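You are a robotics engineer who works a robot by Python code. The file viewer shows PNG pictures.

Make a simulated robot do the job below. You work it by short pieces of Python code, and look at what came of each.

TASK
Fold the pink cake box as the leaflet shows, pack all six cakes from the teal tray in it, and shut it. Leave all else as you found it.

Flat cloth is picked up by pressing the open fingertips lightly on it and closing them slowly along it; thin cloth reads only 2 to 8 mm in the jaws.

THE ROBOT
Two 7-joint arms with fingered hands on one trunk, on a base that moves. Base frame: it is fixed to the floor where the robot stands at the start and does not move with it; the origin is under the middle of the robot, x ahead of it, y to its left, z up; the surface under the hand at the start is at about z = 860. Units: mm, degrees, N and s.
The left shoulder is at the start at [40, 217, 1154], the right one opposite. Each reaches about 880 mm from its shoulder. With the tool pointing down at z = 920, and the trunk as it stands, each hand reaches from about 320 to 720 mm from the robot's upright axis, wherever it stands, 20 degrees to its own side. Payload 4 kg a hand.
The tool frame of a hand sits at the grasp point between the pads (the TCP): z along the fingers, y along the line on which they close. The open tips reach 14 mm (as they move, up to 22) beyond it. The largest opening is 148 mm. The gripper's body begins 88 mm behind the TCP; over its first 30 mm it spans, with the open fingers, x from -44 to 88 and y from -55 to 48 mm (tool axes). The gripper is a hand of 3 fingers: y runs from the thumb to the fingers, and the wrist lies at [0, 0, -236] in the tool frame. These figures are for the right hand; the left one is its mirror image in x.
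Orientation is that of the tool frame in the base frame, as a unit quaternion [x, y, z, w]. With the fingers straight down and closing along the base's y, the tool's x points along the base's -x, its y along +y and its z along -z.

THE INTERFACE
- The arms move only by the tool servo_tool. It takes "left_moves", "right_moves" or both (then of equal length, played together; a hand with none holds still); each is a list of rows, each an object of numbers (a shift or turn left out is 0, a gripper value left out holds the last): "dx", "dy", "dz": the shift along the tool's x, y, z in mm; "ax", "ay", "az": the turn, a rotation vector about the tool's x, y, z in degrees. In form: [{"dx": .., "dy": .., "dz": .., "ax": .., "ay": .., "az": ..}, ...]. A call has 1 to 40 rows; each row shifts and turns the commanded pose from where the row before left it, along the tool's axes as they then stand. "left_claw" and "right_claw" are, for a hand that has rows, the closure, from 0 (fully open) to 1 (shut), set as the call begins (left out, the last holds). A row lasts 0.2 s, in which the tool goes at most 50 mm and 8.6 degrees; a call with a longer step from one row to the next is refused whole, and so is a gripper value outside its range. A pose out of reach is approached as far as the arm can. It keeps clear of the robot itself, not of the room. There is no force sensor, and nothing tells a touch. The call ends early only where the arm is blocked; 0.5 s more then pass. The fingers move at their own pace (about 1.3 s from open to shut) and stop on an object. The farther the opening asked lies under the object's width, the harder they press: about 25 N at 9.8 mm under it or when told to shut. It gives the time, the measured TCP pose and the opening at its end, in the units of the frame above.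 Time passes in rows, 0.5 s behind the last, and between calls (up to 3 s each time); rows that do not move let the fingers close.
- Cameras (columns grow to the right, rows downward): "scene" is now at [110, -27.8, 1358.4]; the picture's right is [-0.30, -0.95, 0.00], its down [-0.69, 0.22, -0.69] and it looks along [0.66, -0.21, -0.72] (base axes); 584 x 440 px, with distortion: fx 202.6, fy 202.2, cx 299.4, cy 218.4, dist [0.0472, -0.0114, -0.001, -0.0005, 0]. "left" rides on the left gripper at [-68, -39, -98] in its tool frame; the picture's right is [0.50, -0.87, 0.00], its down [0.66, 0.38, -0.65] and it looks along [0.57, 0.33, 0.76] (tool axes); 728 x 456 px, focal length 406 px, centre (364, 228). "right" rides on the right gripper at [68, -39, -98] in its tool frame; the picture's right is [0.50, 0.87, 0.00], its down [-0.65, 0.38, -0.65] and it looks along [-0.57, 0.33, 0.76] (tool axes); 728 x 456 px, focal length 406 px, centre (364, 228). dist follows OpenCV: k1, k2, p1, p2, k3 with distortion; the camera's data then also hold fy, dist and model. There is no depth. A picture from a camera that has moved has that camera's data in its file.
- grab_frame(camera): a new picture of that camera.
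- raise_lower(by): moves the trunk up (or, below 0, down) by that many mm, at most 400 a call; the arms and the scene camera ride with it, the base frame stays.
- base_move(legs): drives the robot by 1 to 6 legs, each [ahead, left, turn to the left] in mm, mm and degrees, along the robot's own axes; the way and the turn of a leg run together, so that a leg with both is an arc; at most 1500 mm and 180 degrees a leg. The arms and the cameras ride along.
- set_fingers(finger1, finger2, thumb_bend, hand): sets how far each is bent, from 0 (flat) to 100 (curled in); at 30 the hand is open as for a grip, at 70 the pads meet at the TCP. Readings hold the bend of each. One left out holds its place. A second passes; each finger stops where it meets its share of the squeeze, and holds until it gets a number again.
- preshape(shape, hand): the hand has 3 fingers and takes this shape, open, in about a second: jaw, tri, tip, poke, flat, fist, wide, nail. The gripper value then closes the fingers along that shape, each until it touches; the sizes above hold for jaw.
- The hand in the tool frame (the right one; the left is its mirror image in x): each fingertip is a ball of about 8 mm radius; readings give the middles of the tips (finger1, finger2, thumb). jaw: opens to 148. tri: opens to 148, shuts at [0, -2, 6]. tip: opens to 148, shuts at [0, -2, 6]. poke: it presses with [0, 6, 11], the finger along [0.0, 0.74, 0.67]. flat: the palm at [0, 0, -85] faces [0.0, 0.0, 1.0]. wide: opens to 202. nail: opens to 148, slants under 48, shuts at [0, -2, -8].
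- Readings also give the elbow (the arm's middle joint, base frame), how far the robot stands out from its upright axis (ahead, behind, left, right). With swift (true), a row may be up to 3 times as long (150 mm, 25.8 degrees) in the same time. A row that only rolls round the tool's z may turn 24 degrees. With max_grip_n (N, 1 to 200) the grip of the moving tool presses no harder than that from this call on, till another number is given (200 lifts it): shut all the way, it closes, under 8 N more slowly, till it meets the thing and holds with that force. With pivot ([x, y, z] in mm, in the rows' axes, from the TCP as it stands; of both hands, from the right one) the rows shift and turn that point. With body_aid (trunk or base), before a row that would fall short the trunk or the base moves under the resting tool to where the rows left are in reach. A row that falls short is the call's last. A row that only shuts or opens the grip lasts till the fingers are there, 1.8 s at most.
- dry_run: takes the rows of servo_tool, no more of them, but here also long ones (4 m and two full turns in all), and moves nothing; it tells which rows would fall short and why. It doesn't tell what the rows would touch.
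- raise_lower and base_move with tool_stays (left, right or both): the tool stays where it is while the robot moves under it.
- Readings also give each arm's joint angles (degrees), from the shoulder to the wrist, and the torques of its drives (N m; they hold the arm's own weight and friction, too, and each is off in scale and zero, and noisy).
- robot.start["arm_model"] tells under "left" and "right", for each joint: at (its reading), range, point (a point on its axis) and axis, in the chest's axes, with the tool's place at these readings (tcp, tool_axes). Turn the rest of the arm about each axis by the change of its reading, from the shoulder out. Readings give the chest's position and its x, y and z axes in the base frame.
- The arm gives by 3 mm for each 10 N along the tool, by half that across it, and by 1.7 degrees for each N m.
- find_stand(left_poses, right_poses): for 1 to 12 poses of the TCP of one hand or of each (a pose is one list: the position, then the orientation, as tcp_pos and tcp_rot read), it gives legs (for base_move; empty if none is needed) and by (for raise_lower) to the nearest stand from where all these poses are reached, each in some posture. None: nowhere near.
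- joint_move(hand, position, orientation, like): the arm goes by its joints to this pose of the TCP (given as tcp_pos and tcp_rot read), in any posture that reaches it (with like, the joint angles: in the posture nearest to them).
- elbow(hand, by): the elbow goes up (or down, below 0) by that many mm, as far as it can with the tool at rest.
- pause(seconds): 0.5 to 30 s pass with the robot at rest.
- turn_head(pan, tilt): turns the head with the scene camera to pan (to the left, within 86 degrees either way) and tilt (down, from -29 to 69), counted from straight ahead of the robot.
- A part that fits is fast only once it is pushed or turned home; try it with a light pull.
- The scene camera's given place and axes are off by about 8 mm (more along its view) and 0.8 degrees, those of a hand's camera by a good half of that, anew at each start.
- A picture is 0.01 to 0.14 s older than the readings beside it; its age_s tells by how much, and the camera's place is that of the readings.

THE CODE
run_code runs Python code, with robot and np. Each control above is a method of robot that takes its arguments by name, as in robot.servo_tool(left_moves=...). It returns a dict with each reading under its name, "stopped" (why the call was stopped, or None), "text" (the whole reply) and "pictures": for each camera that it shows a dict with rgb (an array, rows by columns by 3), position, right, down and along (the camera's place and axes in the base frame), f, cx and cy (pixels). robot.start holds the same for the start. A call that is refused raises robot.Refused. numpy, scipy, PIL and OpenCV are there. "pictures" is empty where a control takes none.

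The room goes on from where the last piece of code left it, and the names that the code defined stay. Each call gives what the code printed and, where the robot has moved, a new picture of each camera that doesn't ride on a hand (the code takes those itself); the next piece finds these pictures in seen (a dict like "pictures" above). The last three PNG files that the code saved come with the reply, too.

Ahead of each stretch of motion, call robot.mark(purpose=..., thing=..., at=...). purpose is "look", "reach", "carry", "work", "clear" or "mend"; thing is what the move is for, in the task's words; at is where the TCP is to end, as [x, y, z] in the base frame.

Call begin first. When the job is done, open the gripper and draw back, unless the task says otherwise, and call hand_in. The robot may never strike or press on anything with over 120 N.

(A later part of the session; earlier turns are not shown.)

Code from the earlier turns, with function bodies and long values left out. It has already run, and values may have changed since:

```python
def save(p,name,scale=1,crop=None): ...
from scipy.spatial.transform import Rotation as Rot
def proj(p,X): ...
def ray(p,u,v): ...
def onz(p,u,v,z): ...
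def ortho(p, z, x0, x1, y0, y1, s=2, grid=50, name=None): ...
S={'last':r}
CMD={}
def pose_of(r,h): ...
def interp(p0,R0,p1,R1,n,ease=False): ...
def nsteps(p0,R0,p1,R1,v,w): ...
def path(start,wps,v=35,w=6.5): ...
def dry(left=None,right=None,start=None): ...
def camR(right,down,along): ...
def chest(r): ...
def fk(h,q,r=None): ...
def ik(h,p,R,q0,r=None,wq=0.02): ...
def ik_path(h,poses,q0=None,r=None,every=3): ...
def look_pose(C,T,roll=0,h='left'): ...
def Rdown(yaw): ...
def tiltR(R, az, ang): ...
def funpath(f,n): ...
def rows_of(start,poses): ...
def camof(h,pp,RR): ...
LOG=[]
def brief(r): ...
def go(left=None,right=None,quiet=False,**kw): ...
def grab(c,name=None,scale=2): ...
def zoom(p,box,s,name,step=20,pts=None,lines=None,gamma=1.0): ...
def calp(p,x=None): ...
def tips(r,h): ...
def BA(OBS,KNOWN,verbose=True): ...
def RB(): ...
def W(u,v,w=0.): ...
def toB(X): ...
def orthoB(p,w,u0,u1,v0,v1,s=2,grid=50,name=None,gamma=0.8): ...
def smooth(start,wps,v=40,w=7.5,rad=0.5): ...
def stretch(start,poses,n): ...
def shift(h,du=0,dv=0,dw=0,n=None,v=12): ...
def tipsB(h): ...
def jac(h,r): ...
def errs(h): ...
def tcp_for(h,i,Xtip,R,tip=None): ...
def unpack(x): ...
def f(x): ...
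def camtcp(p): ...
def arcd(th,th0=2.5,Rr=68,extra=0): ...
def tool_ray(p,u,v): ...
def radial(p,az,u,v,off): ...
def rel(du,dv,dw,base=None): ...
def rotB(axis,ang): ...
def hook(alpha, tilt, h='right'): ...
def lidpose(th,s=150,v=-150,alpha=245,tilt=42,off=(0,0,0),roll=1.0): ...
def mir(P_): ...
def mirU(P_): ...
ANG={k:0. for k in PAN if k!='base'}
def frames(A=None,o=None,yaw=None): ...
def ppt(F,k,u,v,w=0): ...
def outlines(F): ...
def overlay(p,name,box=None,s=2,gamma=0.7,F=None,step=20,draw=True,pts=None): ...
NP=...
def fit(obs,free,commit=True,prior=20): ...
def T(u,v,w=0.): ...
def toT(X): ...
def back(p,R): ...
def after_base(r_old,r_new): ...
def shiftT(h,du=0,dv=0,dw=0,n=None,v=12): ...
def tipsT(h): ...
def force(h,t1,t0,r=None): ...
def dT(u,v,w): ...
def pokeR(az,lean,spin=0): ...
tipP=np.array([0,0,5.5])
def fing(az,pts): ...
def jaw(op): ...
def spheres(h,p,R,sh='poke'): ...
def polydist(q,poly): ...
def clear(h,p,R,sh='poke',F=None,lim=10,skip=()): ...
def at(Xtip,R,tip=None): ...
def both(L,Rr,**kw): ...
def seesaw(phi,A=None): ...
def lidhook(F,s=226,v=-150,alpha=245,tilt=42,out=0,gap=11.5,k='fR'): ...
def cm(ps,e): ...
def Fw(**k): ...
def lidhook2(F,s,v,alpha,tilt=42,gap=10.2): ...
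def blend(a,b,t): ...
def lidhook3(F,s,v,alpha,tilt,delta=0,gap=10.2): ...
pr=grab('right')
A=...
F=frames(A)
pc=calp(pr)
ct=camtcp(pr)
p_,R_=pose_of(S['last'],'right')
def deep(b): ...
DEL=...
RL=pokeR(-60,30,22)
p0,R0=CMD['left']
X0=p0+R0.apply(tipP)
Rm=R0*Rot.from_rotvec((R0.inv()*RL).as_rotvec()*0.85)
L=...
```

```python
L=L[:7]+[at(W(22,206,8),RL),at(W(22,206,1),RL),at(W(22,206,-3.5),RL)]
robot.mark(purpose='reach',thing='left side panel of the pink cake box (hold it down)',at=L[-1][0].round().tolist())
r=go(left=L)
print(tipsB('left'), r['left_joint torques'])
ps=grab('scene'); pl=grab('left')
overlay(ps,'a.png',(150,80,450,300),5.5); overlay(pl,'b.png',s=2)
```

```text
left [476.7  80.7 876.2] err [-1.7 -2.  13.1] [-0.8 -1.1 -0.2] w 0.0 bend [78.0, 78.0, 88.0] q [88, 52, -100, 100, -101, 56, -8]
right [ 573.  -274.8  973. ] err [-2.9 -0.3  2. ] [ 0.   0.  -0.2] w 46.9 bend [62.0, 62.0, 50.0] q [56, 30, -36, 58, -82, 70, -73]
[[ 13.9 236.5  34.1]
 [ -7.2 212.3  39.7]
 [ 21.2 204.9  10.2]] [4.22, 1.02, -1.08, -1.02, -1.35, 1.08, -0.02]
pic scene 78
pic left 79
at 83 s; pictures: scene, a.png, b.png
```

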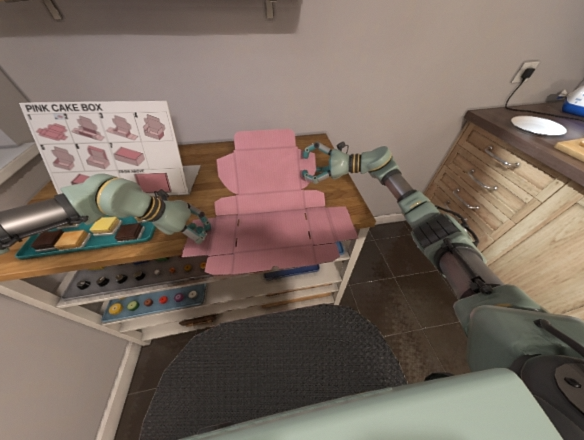

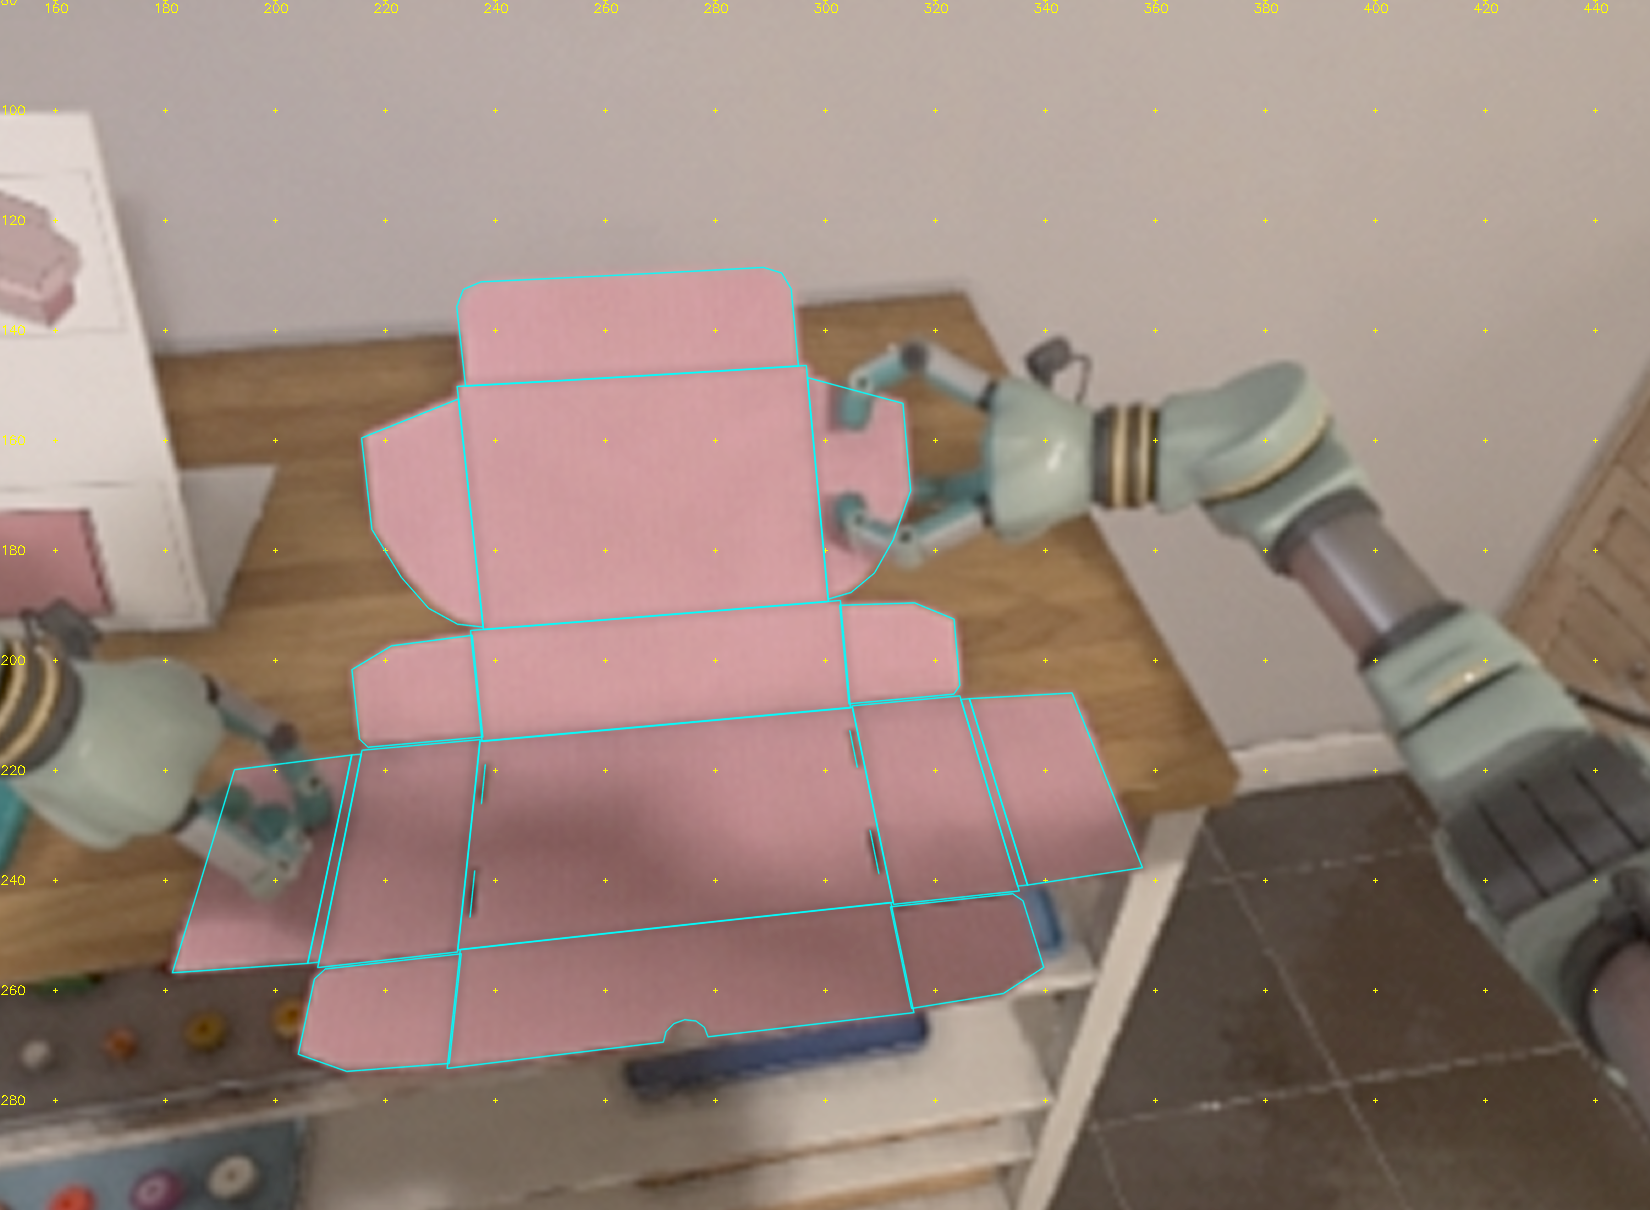

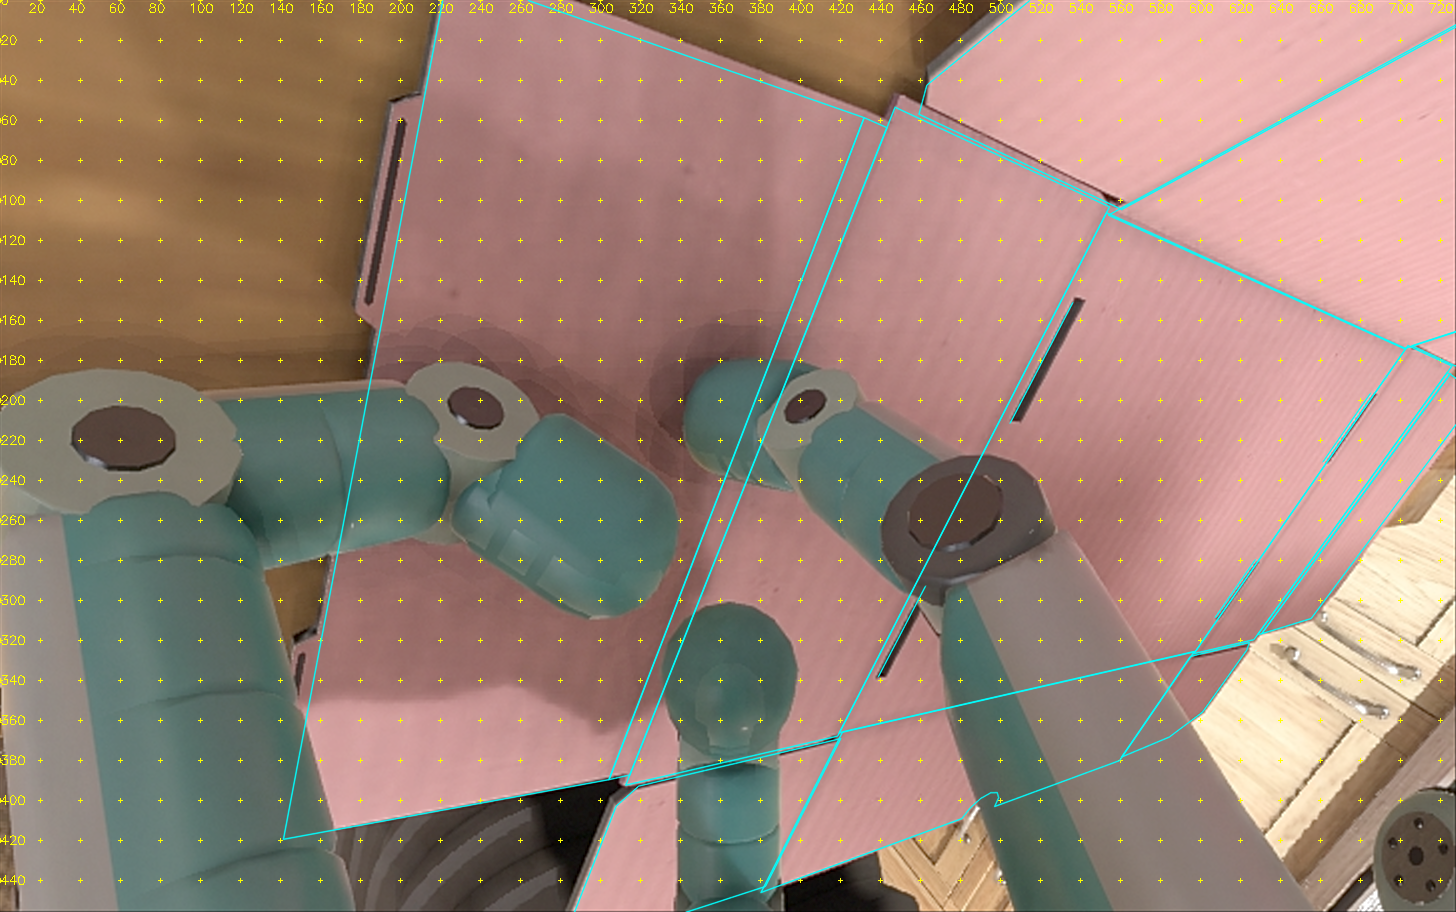

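```python
DEL=20
ERR=np.array([-2.,-0.4,1.5])
Rr=[cm(deep(b),ERR) for b in [44,48,53,59,65,71,77,83,89,95,101,107,112,117,120]]
rows=rows_of(CMD['right'],Rr); print([round(np.linalg.norm([a['ax'],a['ay'],a['az']]),1) for a in rows])
robot.mark(purpose='work',thing='back wall of the pink cake box (fold it far over so it stays up)',at=Rr[-1][0].round().tolist())
r=go(right=Rr)
ps=grab('scene'); pl=grab('left'); pr=grab('right')
overlay(ps,'a.png',(150,80,450,300),5.5,F=Fw(B=115,lid=7)); overlay(pl,'b.png',s=2,F=Fw(B=115,lid=7)); overlay(pr,'c.png',s=2,F=Fw(B=115,lid=7))
```

```text
[np.float64(2.3), np.float64(4.5), np.float64(5.6), np.float64(6.7), np.float64(6.6), np.float64(6.6), np.float64(6.5), np.float64(6.5), np.float64(6.4), np.float64(6.4), np.float64(6.1), np.float64(4.5), np.float64(3.8), np.float64(3.7), np.float64(2.2)]
left [476.5  81.1 876.1] err [-1.9 -1.6 13. ] [-0.8 -1.1 -0.2] w 0.0 bend [78.0, 78.0, 88.0] q [88, 52, -100, 100, -101, 56, -8]
right [ 371.4 -250.3  998.2] err [-1.5  1.4  0.1] [ 0.   0.1 -0.4] w 46.2 bend [62.0, 62.0, 50.0] q [39, 44, -27, 94, -78, 84, -142]
pic scene 80
pic left 81
pic right 82
at 87 s; pictures: scene, a.png, b.png, c.png
```

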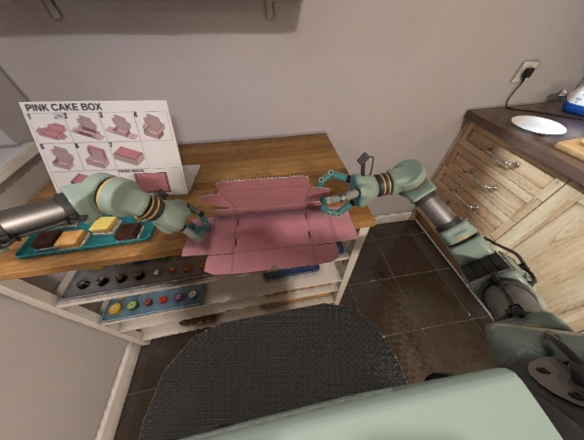

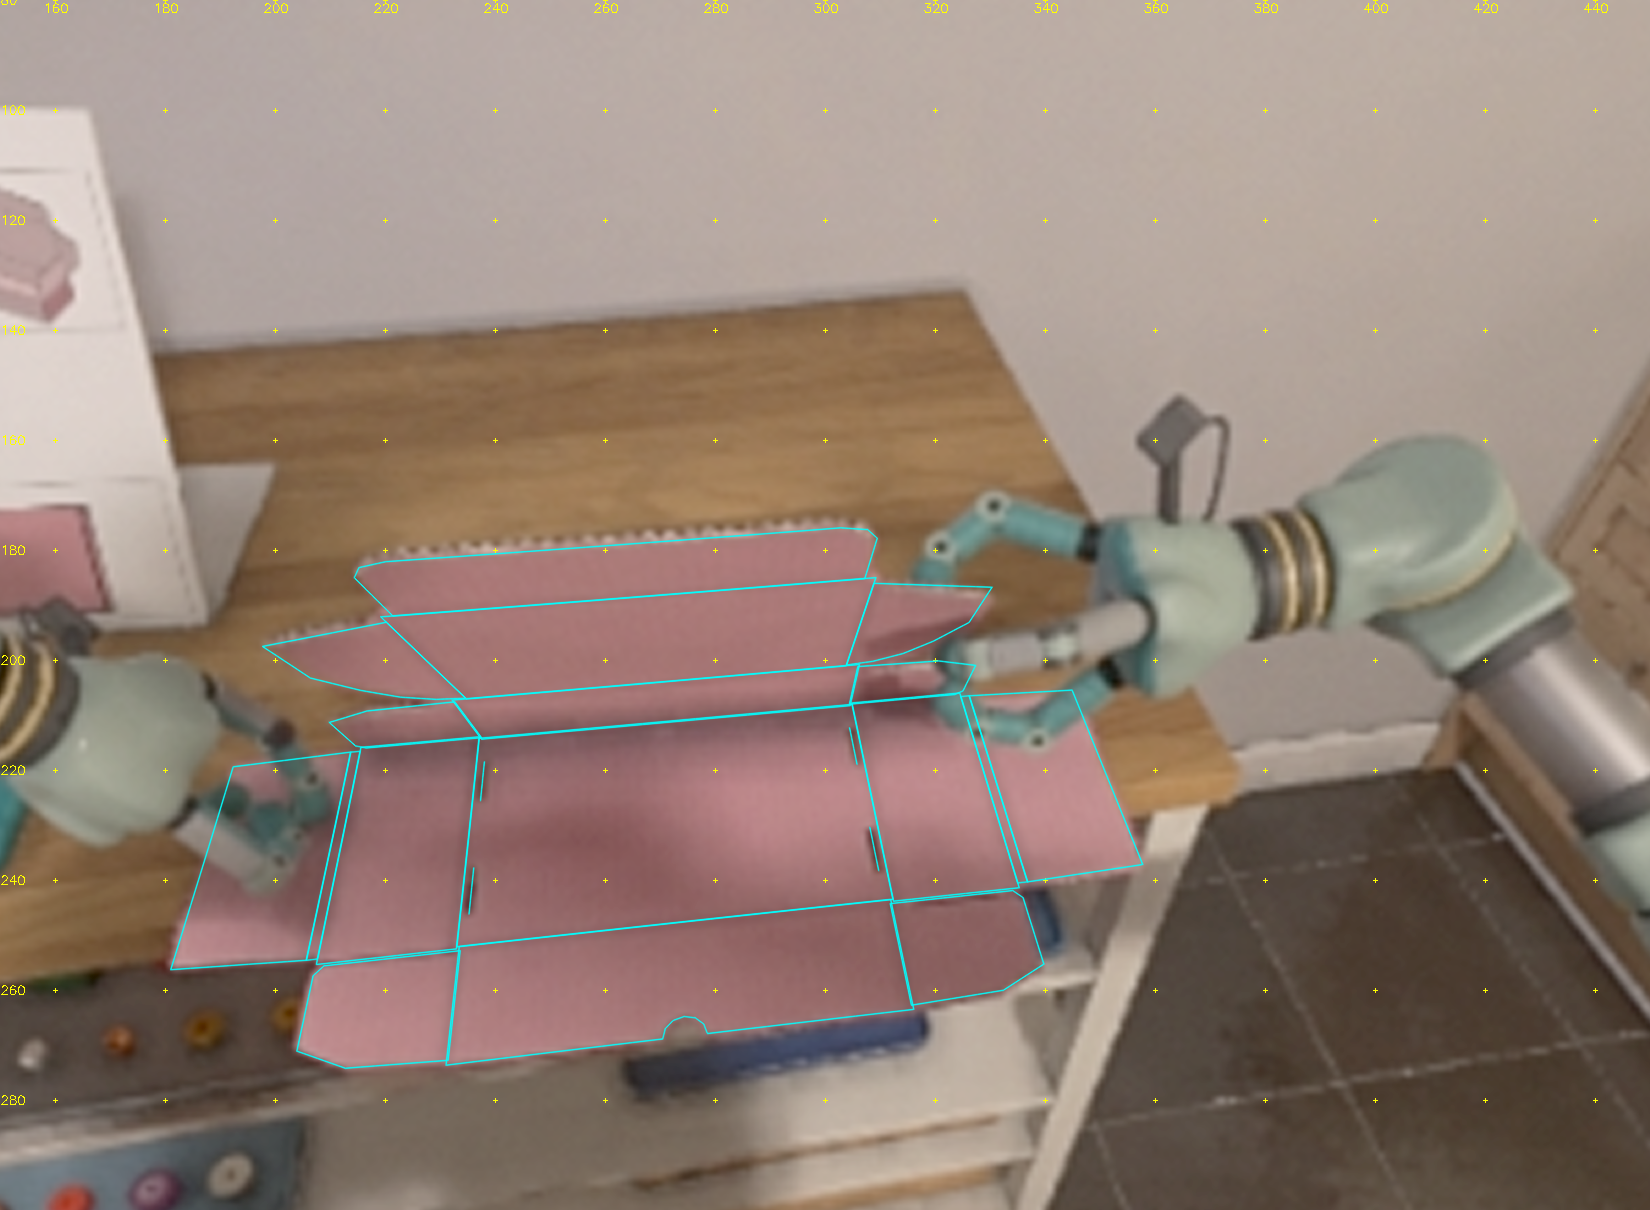

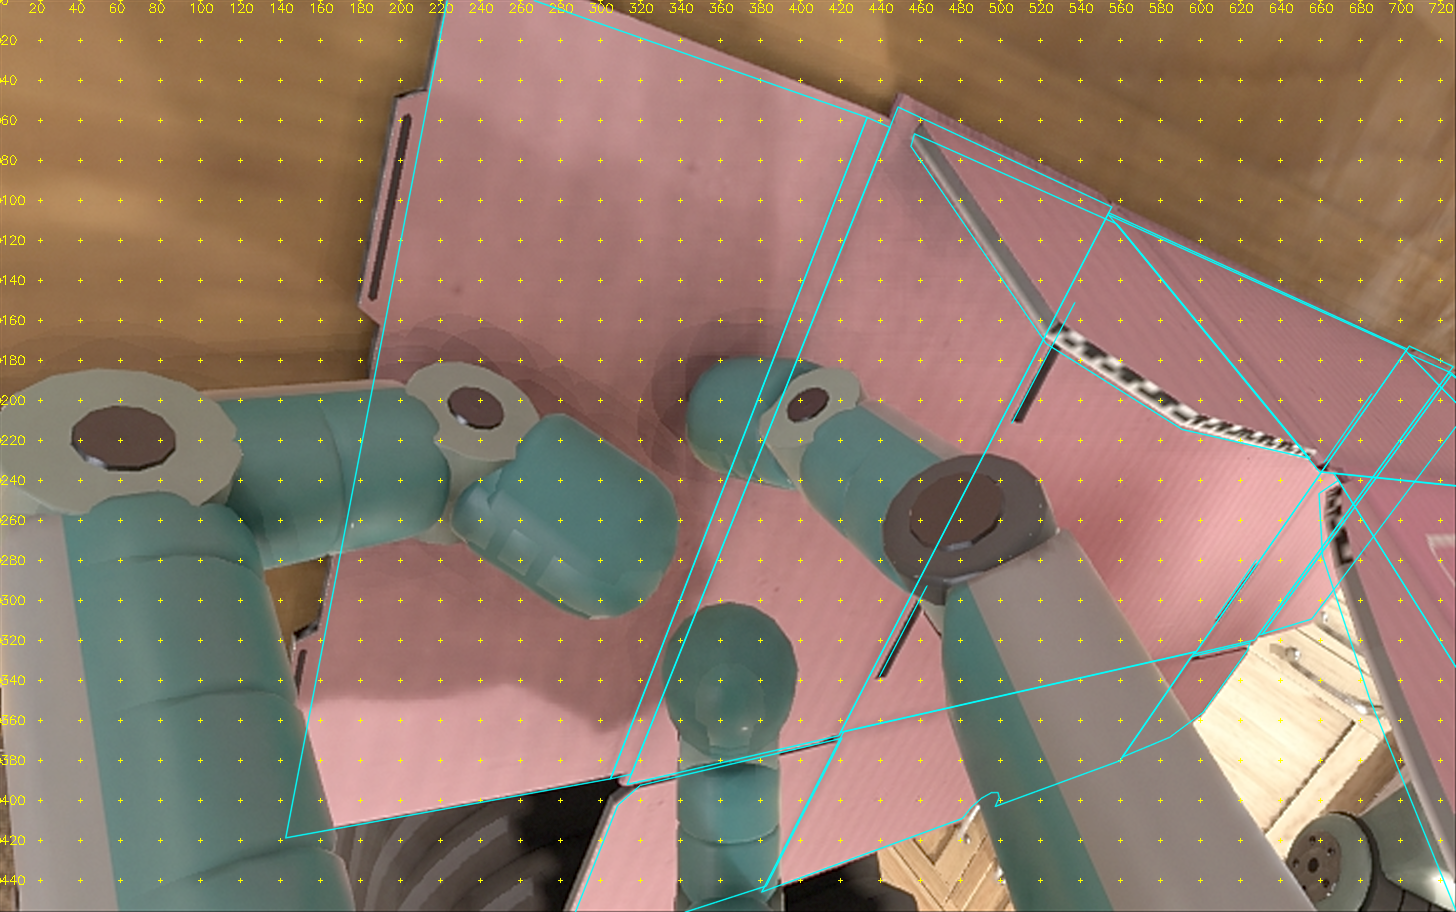

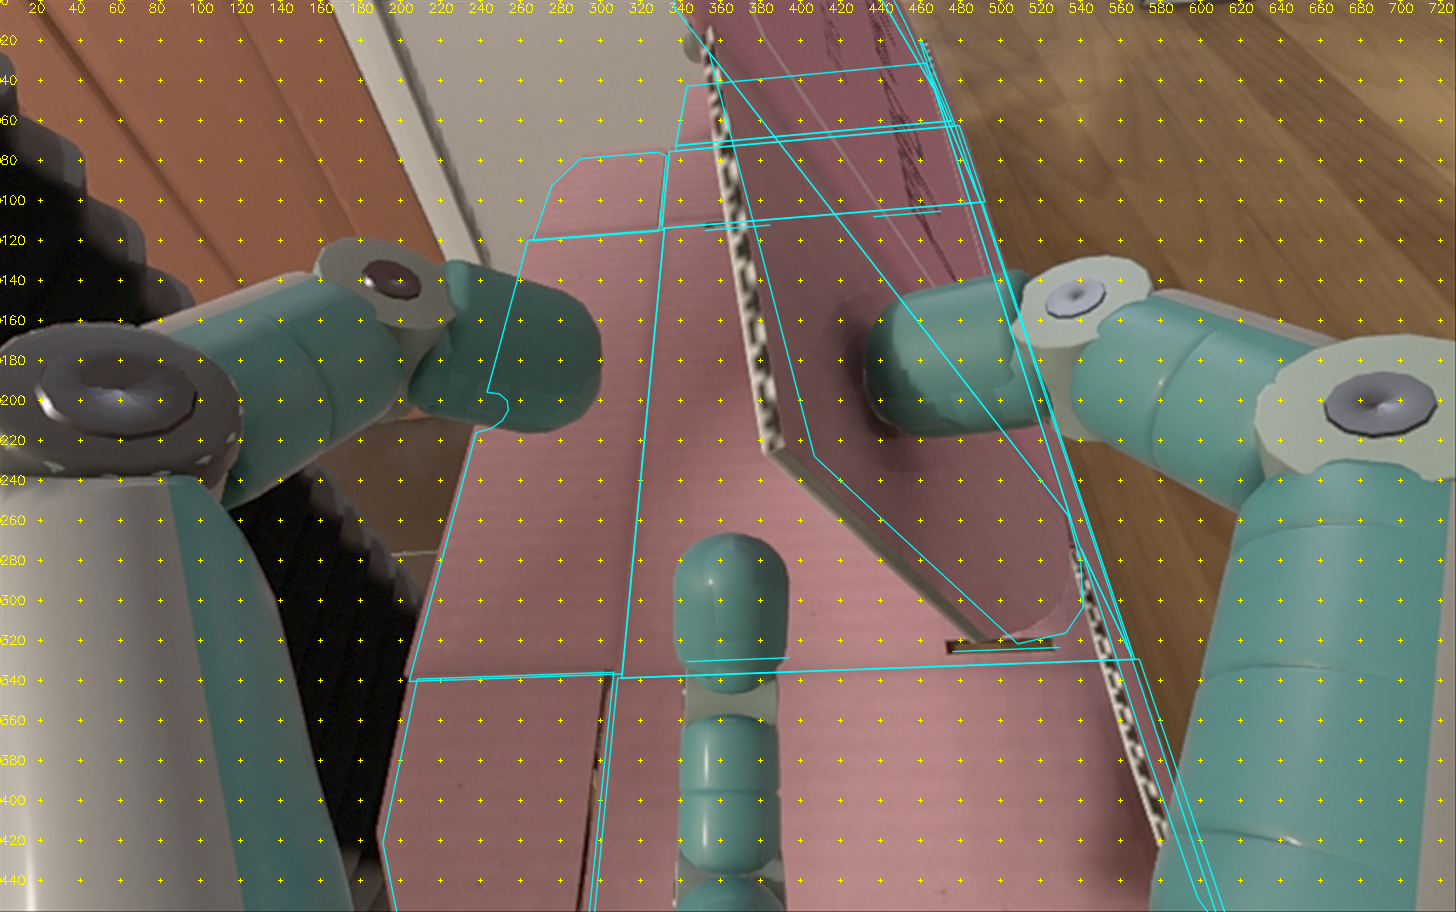

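```python
def nailtip(op): 
    r_=(op+16)/2; return np.array([r_*np.cos(np.radians(30)),r_*0.5,-8.])
def nailsh(op):
    r_=(op+16)/2; d=r_-30
    a=[(r_,-8),(49+d,-17),(63+0.7*d,-47),(42,-92)]
    return {'th':a,'f':a}
def deep2(b,op):
    F=Fw(B=b,lid=0,fR=0); al=np.interp(b,[42,100,166],[262,275,282]); ti=np.interp(b,[42,90,130,166],[68,85,100,108]); de=np.interp(b,[42,100,166],[0,0,19])
    R=Rot.from_matrix(F['lid'][0])*RB().inv()*hook(al,ti)*Rot.from_euler('z',de,degrees=True)
    return at(ppt(F,'fR',np.interp(b,[42,90,166],[222,245,245]),-145,-10.2),R,nailtip(op))
seq=[deep2(b,26) for b in [126,132,139,146,152,158,163,166]]
q=np.array(S['last']['right_joint angles'])
for b,ps_ in zip([126,132,139,146,152,158,163,166],seq):
    q,e_=ik('right',*ps_,q); print(b,q.round(),clear('right',*ps_,nailsh(26),F=Fw(B=b-5,lid=6,fR=6),lim=8), clear('left',*pose_of(S['last'],'left'),'poke',F=Fw(B=b-5,lid=6),lim=12,skip=('iL','sL','oL')))
Rr=[cm(a,ERR) for a in seq]; dry(right=Rr)
```

```text
126 [  39.   44.  -28.   94.  -79.   86. -147.] {'fR:f10': -0.3} {'table:th0': 3.2}
132 [  37.   46.  -27.   97.  -80.   84. -149.] {'fR:f10': -0.3} {'table:th0': 3.2}
139 [  33.   47.  -26.  101.  -81.   82. -152.] {'fR:th0': 7.6, 'fR:f10': -0.3} {'table:th0': 3.2}
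146 [  30.   49.  -26.  105.  -83.   78. -155.] {'fR:th0': 6.6, 'fR:f10': -0.3} {'eBL:th0': 10.8, 'eBL:th1': 10.8, 'table:th0': 3.2}
152 [  26.   49.  -25.  108.  -84.   75. -157.] {'fR:th0': 5.7, 'fR:f10': -0.3} {'eBL:th0': 10.0, 'eBL:th1': 10.0, 'table:th0': 3.2}
158 [  23.   50.  -24.  110.  -86.   72. -160.] {'fR:th0': 4.9, 'fR:f10': -0.3} {'eBL:th0': 9.5, 'eBL:th1': 10.9, 'table:th0': 3.2}
163 [  20.   50.  -24.  111.  -88.   69. -162.] {'eFR:f20': 2.6, 'eFR:f21': 1.1, 'fR:th0': 4.2, 'fR:f10': -0.3, 'oR:f20': 3.4, 'oR:f21': 0.9, 'sR:f21': 1.7, 'sR:f22': 6.6, 'iR:f21': -1.0, 'iR:f22': -1.0} {'eBL:th0': 9.3, 'table:th0': 3.2}
166 [  18.   50.  -23.  112.  -88.   68. -164.] {'eFR:f20': -5.4, 'eFR:f21': -6.6, 'fR:th0': 3.8, 'fR:f10': -0.3, 'oR:f20': -2.5, 'oR:f21': -4.1, 'sR:f20': 7.3, 'sR:f21': -2.3, 'sR:f22': 5.7, 'iR:f21': -3.9, 'iR:f22': -3.9} {'eBL:th0': 9.5, 'table:th0': 3.2}
every row is in reach
right fingertips at the last pose, as now bent (base frame): [[319.0, -244.0, 918.0], [311.0, -261.0, 870.0], [272.0, -238.0, 897.0]]
at 87 s; pictures: scene
```

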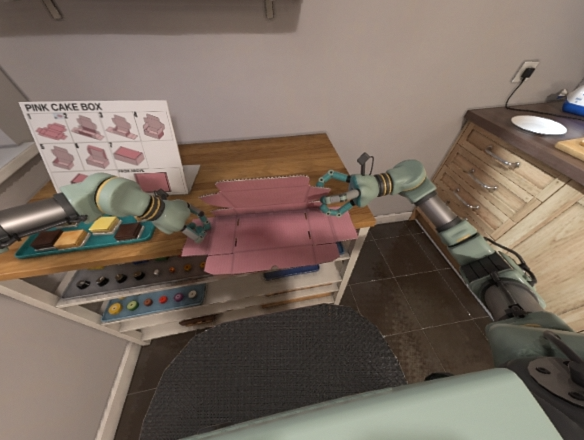

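```python
def deep3(b,op,s_,al,ti,de):
    F=Fw(B=b,lid=0,fR=0)
    R=Rot.from_matrix(F['lid'][0])*RB().inv()*hook(al,ti)*Rot.from_euler('z',de,degrees=True)
    return at(ppt(F,'fR',s_,-145,-10.2),R,nailtip(op))
q0=np.array([18.,50,-23,112,-88,68,-164])
for s_,al,ti,de,op in [(250,282,118,15,30),(250,290,118,10,30),(250,295,120,0,30),(250,295,122,10,32),(252,300,122,0,32),(252,290,125,15,36),(252,300,125,5,34)]:
    ps_=deep3(167,op,s_,al,ti,de); q,e_=ik('right',*ps_,q0)
    print((s_,al,ti,de,op),q.round(),round(e_,1),clear('right',*ps_,nailsh(op),F=Fw(B=162,lid=6,fR=6),lim=6))
```

```text
(250, 282, 118, 15, 30) [  25.   53.  -29.  115.  -97.   73. -161.] 0.0 {'eFR:f20': -4.5, 'eFR:f21': -4.5, 'fR:f10': -0.2, 'oR:f20': -0.6, 'oR:f21': -0.6, 'sR:f20': 3.2, 'sR:f21': 1.2, 'iR:f20': 6.0, 'iR:f21': -0.2, 'iR:f22': -0.2}
(250, 290, 118, 10, 30) [  21.   54.  -26.  121. -105.   67. -153.] 0.0 {'eFR:f20': -2.4, 'eFR:f21': -2.4, 'fR:f10': -0.2, 'oR:f20': 0.9, 'oR:f21': 0.9, 'sR:f20': 3.7, 'sR:f21': 3.6, 'iR:f20': 5.6, 'iR:f21': 3.6, 'iR:f22': 5.2}
(250, 295, 120, 0, 30) [  21.   54.  -26.  124. -112.   67. -153.] 0.0 {'eFR:f20': 3.1, 'eFR:f21': 3.1, 'fR:f10': -0.2, 'oR:f20': 2.7, 'oR:f21': 2.7, 'sR:f20': 3.5, 'sR:f21': 3.5, 'iR:f20': 4.1, 'iR:f21': 4.1}
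(250, 295, 122, 10, 32) [  22.   54.  -26.  125. -114.   71. -142.] 0.0 {'eFR:f20': -0.3, 'eFR:f21': -0.3, 'fR:f10': -0.2, 'oR:f20': 5.5, 'oR:f21': 5.5}
(252, 300, 122, 0, 32) [  21.   54.  -25.  129. -121.   70. -144.] 0.0 {'eFR:f20': 4.4, 'eFR:f21': 4.4, 'fR:f10': -0.1}
(252, 290, 125, 15, 36) [  26.   55.  -29.  123. -110.   75. -144.] 0.0 {'eFR:f20': -1.0, 'eFR:f21': -1.0, 'fR:f10': -0.1}
(252, 300, 125, 5, 34) [  23.   54.  -27.  129. -123.   75. -138.] 0.0 {'eFR:f20': 4.1, 'eFR:f21': 4.4, 'fR:f10': -0.1}
at 87 s; pictures: none, as the robot has not moved
```

```python
def deepb(b,op):
    k=[120,167]
    return deep3(b,op,np.interp(b,k,[245,252]),np.interp(b,k,[277.1,300]),np.interp(b,k,[96.2,122]),np.interp(b,k,[6,3]))
bs=[126,132,139,146,152,158,163,167]
Rr=[cm(deepb(b,32),ERR) for b in bs]
for b,ps_ in zip(bs,Rr): print(b,clear('right',ps_[0]+ERR,ps_[1],nailsh(32),F=Fw(B=b-5,lid=6,fR=6),lim=5))
print([round(np.linalg.norm([a['ax'],a['ay'],a['az']]),1) for a in rows_of(CMD['right'],Rr)])
robot.mark(purpose='work',thing='back wall of the pink cake box (fold it far over so it stays up)',at=Rr[-1][0].round().tolist())
r=go(right=Rr,right_claw=0.785)
ps=grab('scene'); pl=grab('left'); pr=grab('right')
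F=Fw(B=162,lid=6,fR=6)
overlay(ps,'a.png',(150,80,450,300),5.5,F=F); overlay(pl,'b.png',s=2,F=F); overlay(pr,'c.png',s=2,F=F)
```

```text
126 {'fR:f10': -0.3}
132 {'fR:f10': -0.2}
139 {'fR:f10': -0.2}
146 {'fR:f10': -0.2}
152 {'fR:f10': -0.2}
158 {'fR:f10': -0.2}
163 {'fR:f10': -0.2}
167 {'eFR:f20': 3.3, 'eFR:f21': 3.3, 'fR:f10': -0.1}
[np.float64(7.4), np.float64(7.2), np.float64(8.2), np.float64(8.0), np.float64(6.7), np.float64(6.5), np.float64(5.3), np.float64(4.1)]
left [476.5  81.2 876.2] err [-1.9 -1.5 13.1] [-0.7 -1.2 -0.2] w 0.0 bend [78.0, 78.0, 88.0] q [88, 52, -100, 100, -101, 56, -8]
right [ 295.7 -246.4  887.3] err [-1.7  1.8  1.3] [ 0.1  0.  -0.1] w 32.7 bend [66.0, 66.0, 55.0] q [25, 58, -34, 130, -119, 62, -136]
pic scene 83
pic left 84
pic right 85
at 90 s; pictures: scene, a.png, b.png, c.png
```

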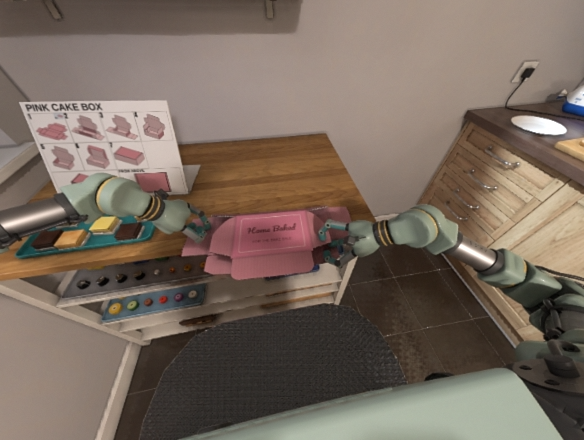

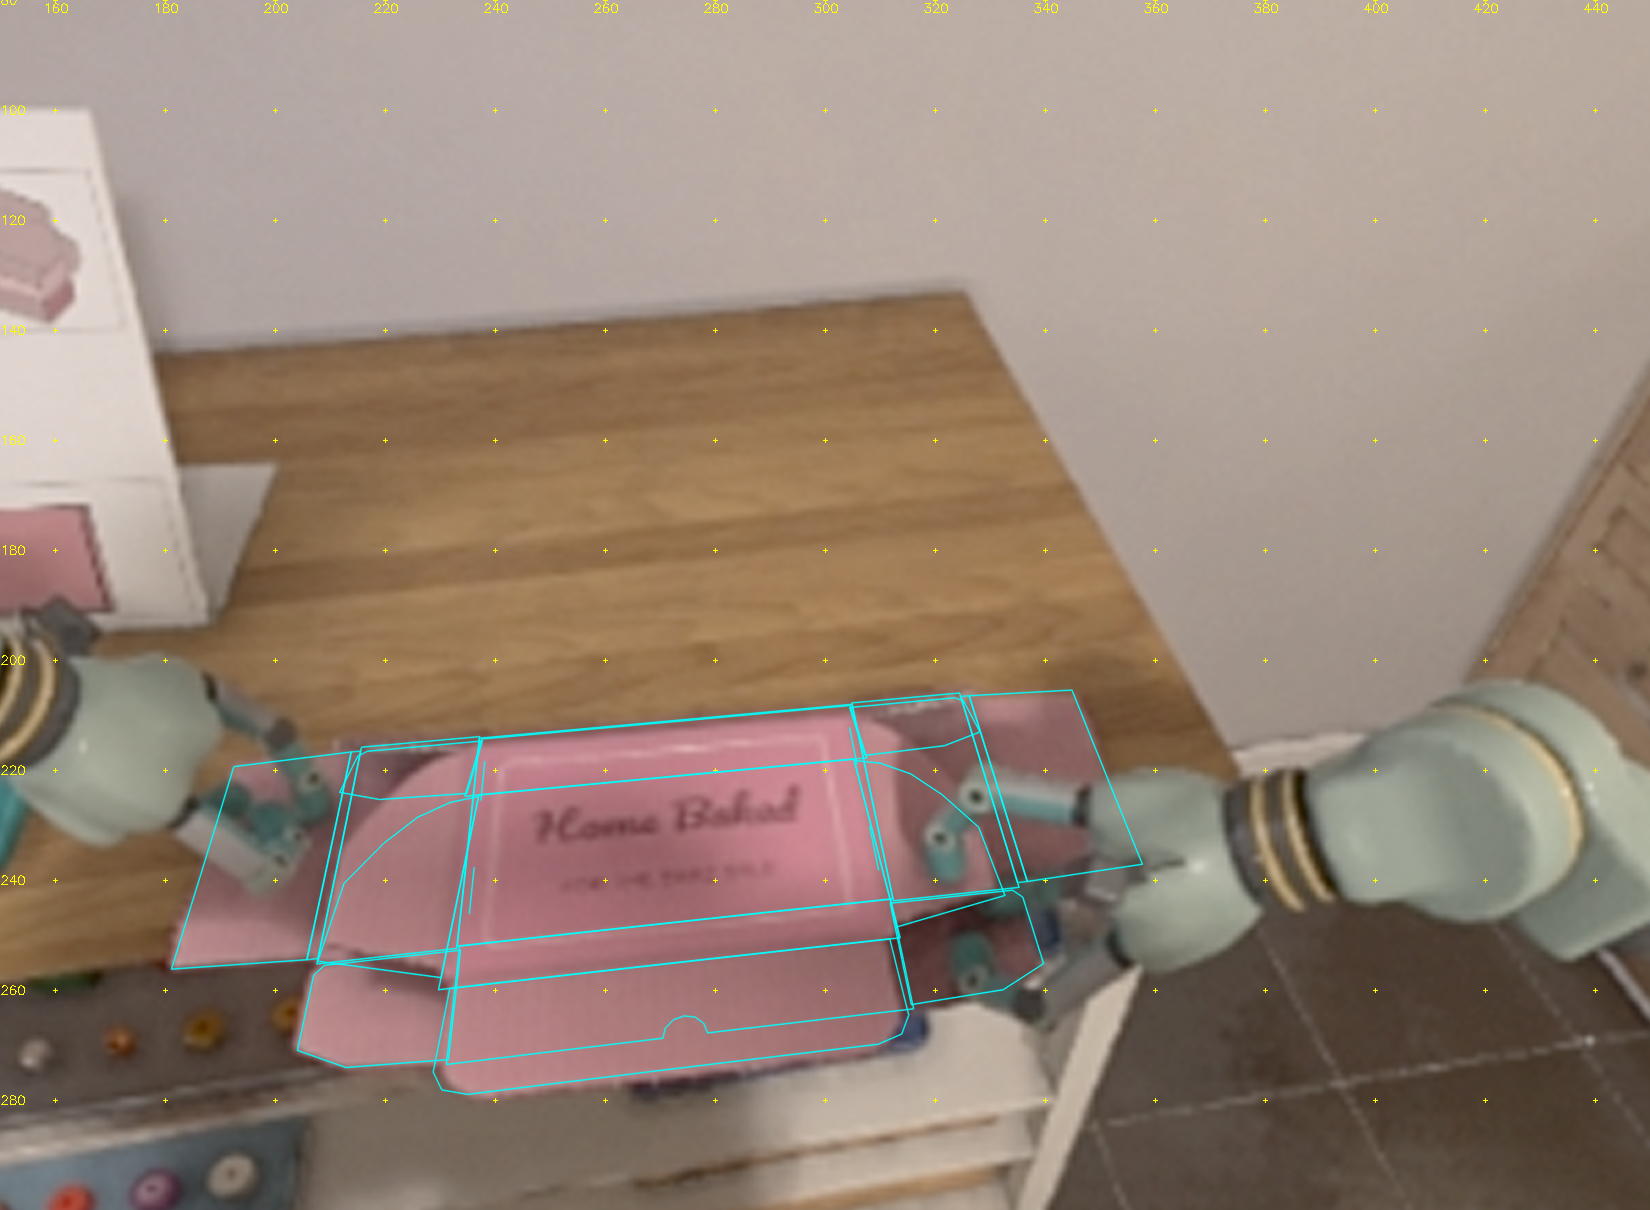

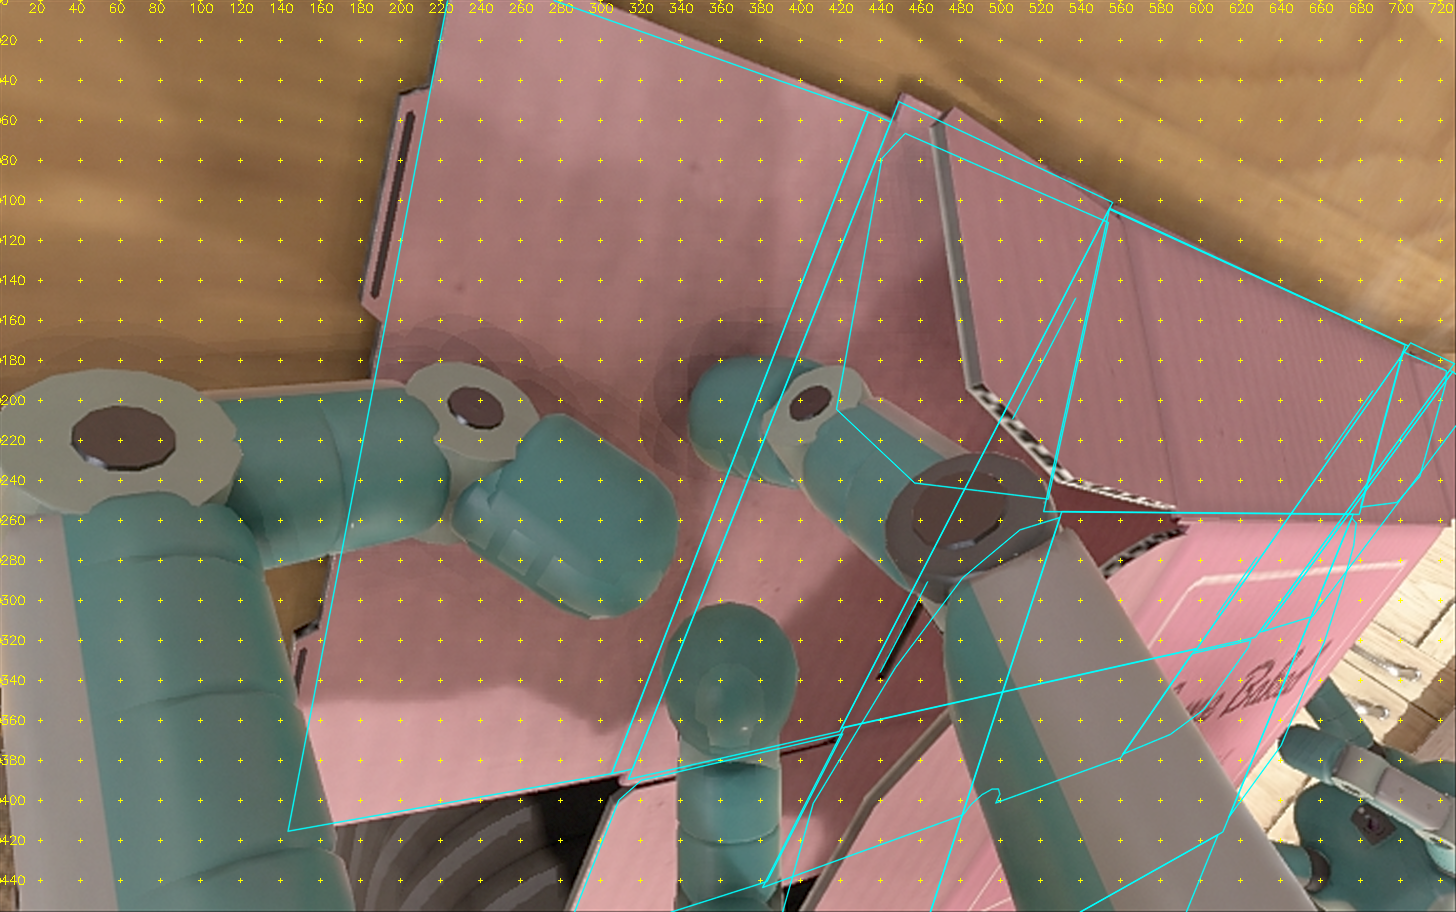

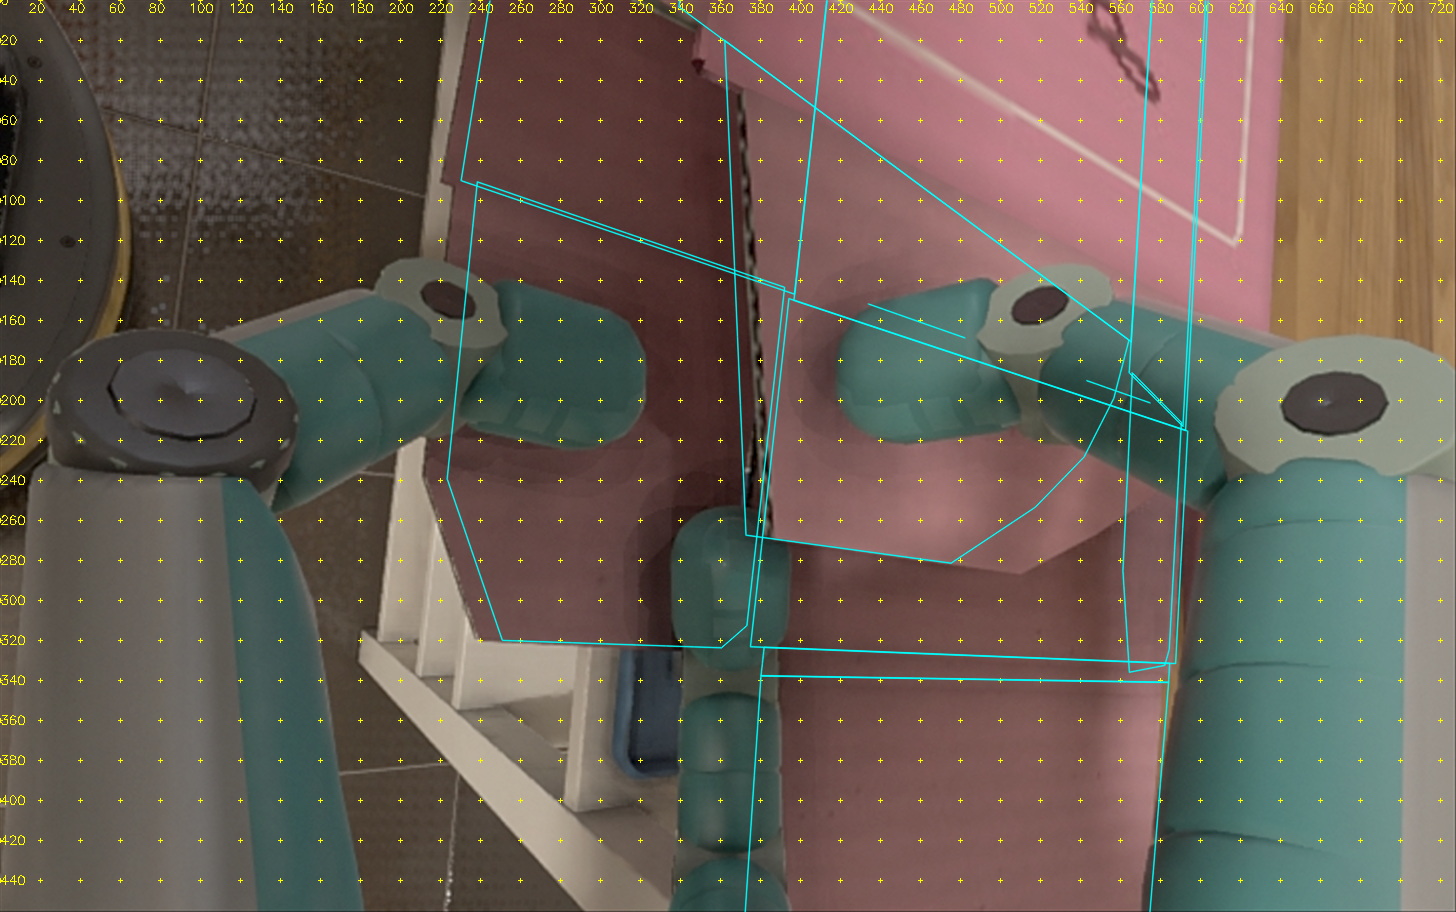

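```python
zoom(pl,(420,20,728,330),4.5,'a.png',step=20,gamma=0.7)
zoom(ps,(190,195,350,290),10,'b.png',step=10,gamma=0.7)
print(NP)
```

```text
{'FL': ('base', -78, 115.3), 'FR': ('base', -78, -115.3), 'BL': ('base', 78, 115.3), 'BR': ('base', 78, -115.3), 'sLFf': ('base', -56, 111.4), 'sLFb': ('base', -24.5, 111.4), 'sLBf': ('base', 24.5, 111.4), 'sLBb': ('base', 56, 111.4), 'sRFf': ('base', -56, -111.4), 'sRFb': ('base', -24.5, -111.4), 'sRBf': ('base', 24.5, -111.4), 'sRBb': ('base', 56, -111.4), 'FWl': ('F', -144, 114.7), 'FWr': ('F', -144, -114.7), 'nL': ('F', -144, 10.8), 'nR': ('F', -144, -10.8), 'lidL': ('B', 145, 107.4), 'lidR': ('B', 145, -107.4), 'lidFL': ('lid', 291.6, 105.4), 'lidFR': ('lid', 291.6, -105.4), 'LFEa': ('eFL', -126.5, 186.5), 'LFEb': ('eFL', -139, 162), 'LFEc': ('eFL', -84, 186.4), 'LBEa': ('eBL', 126.5, 186.5), 'LBEb': ('eBL', 139, 162), 'LBEc': ('eBL', 84, 186.4), 'LIf': ('iL', -70.5, 258), 'LIb': ('iL', 70.5, 258), 'LOf': ('oL', -77.3, 186), 'LOb': ('oL', 77.3, 186), 'Lfa': ('fL', 265, 166), 'Lfb': ('fL', 210, 166), 'RFEa': ('eFR', -126.5, -186.5), 'RFEb': ('eFR', -139, -162), 'RFEc': ('eFR', -84, -186.4), 'RBEa': ('eBR', 126.5, -186.5), 'RBEb': ('eBR', 139, -162), 'RBEc': ('eBR', 84, -186.4), 'RIf': ('iR', -70.5, -258), 'RIb': ('iR', 70.5, -258), 'ROf': ('oR', -77.3, -186), 'ROb': ('oR', 77.3, -186), 'Rfa': ('fR', 265, -166), 'Rfb': ('fR', 210, -166)}
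at 90 s; pictures: a.png, b.png
```

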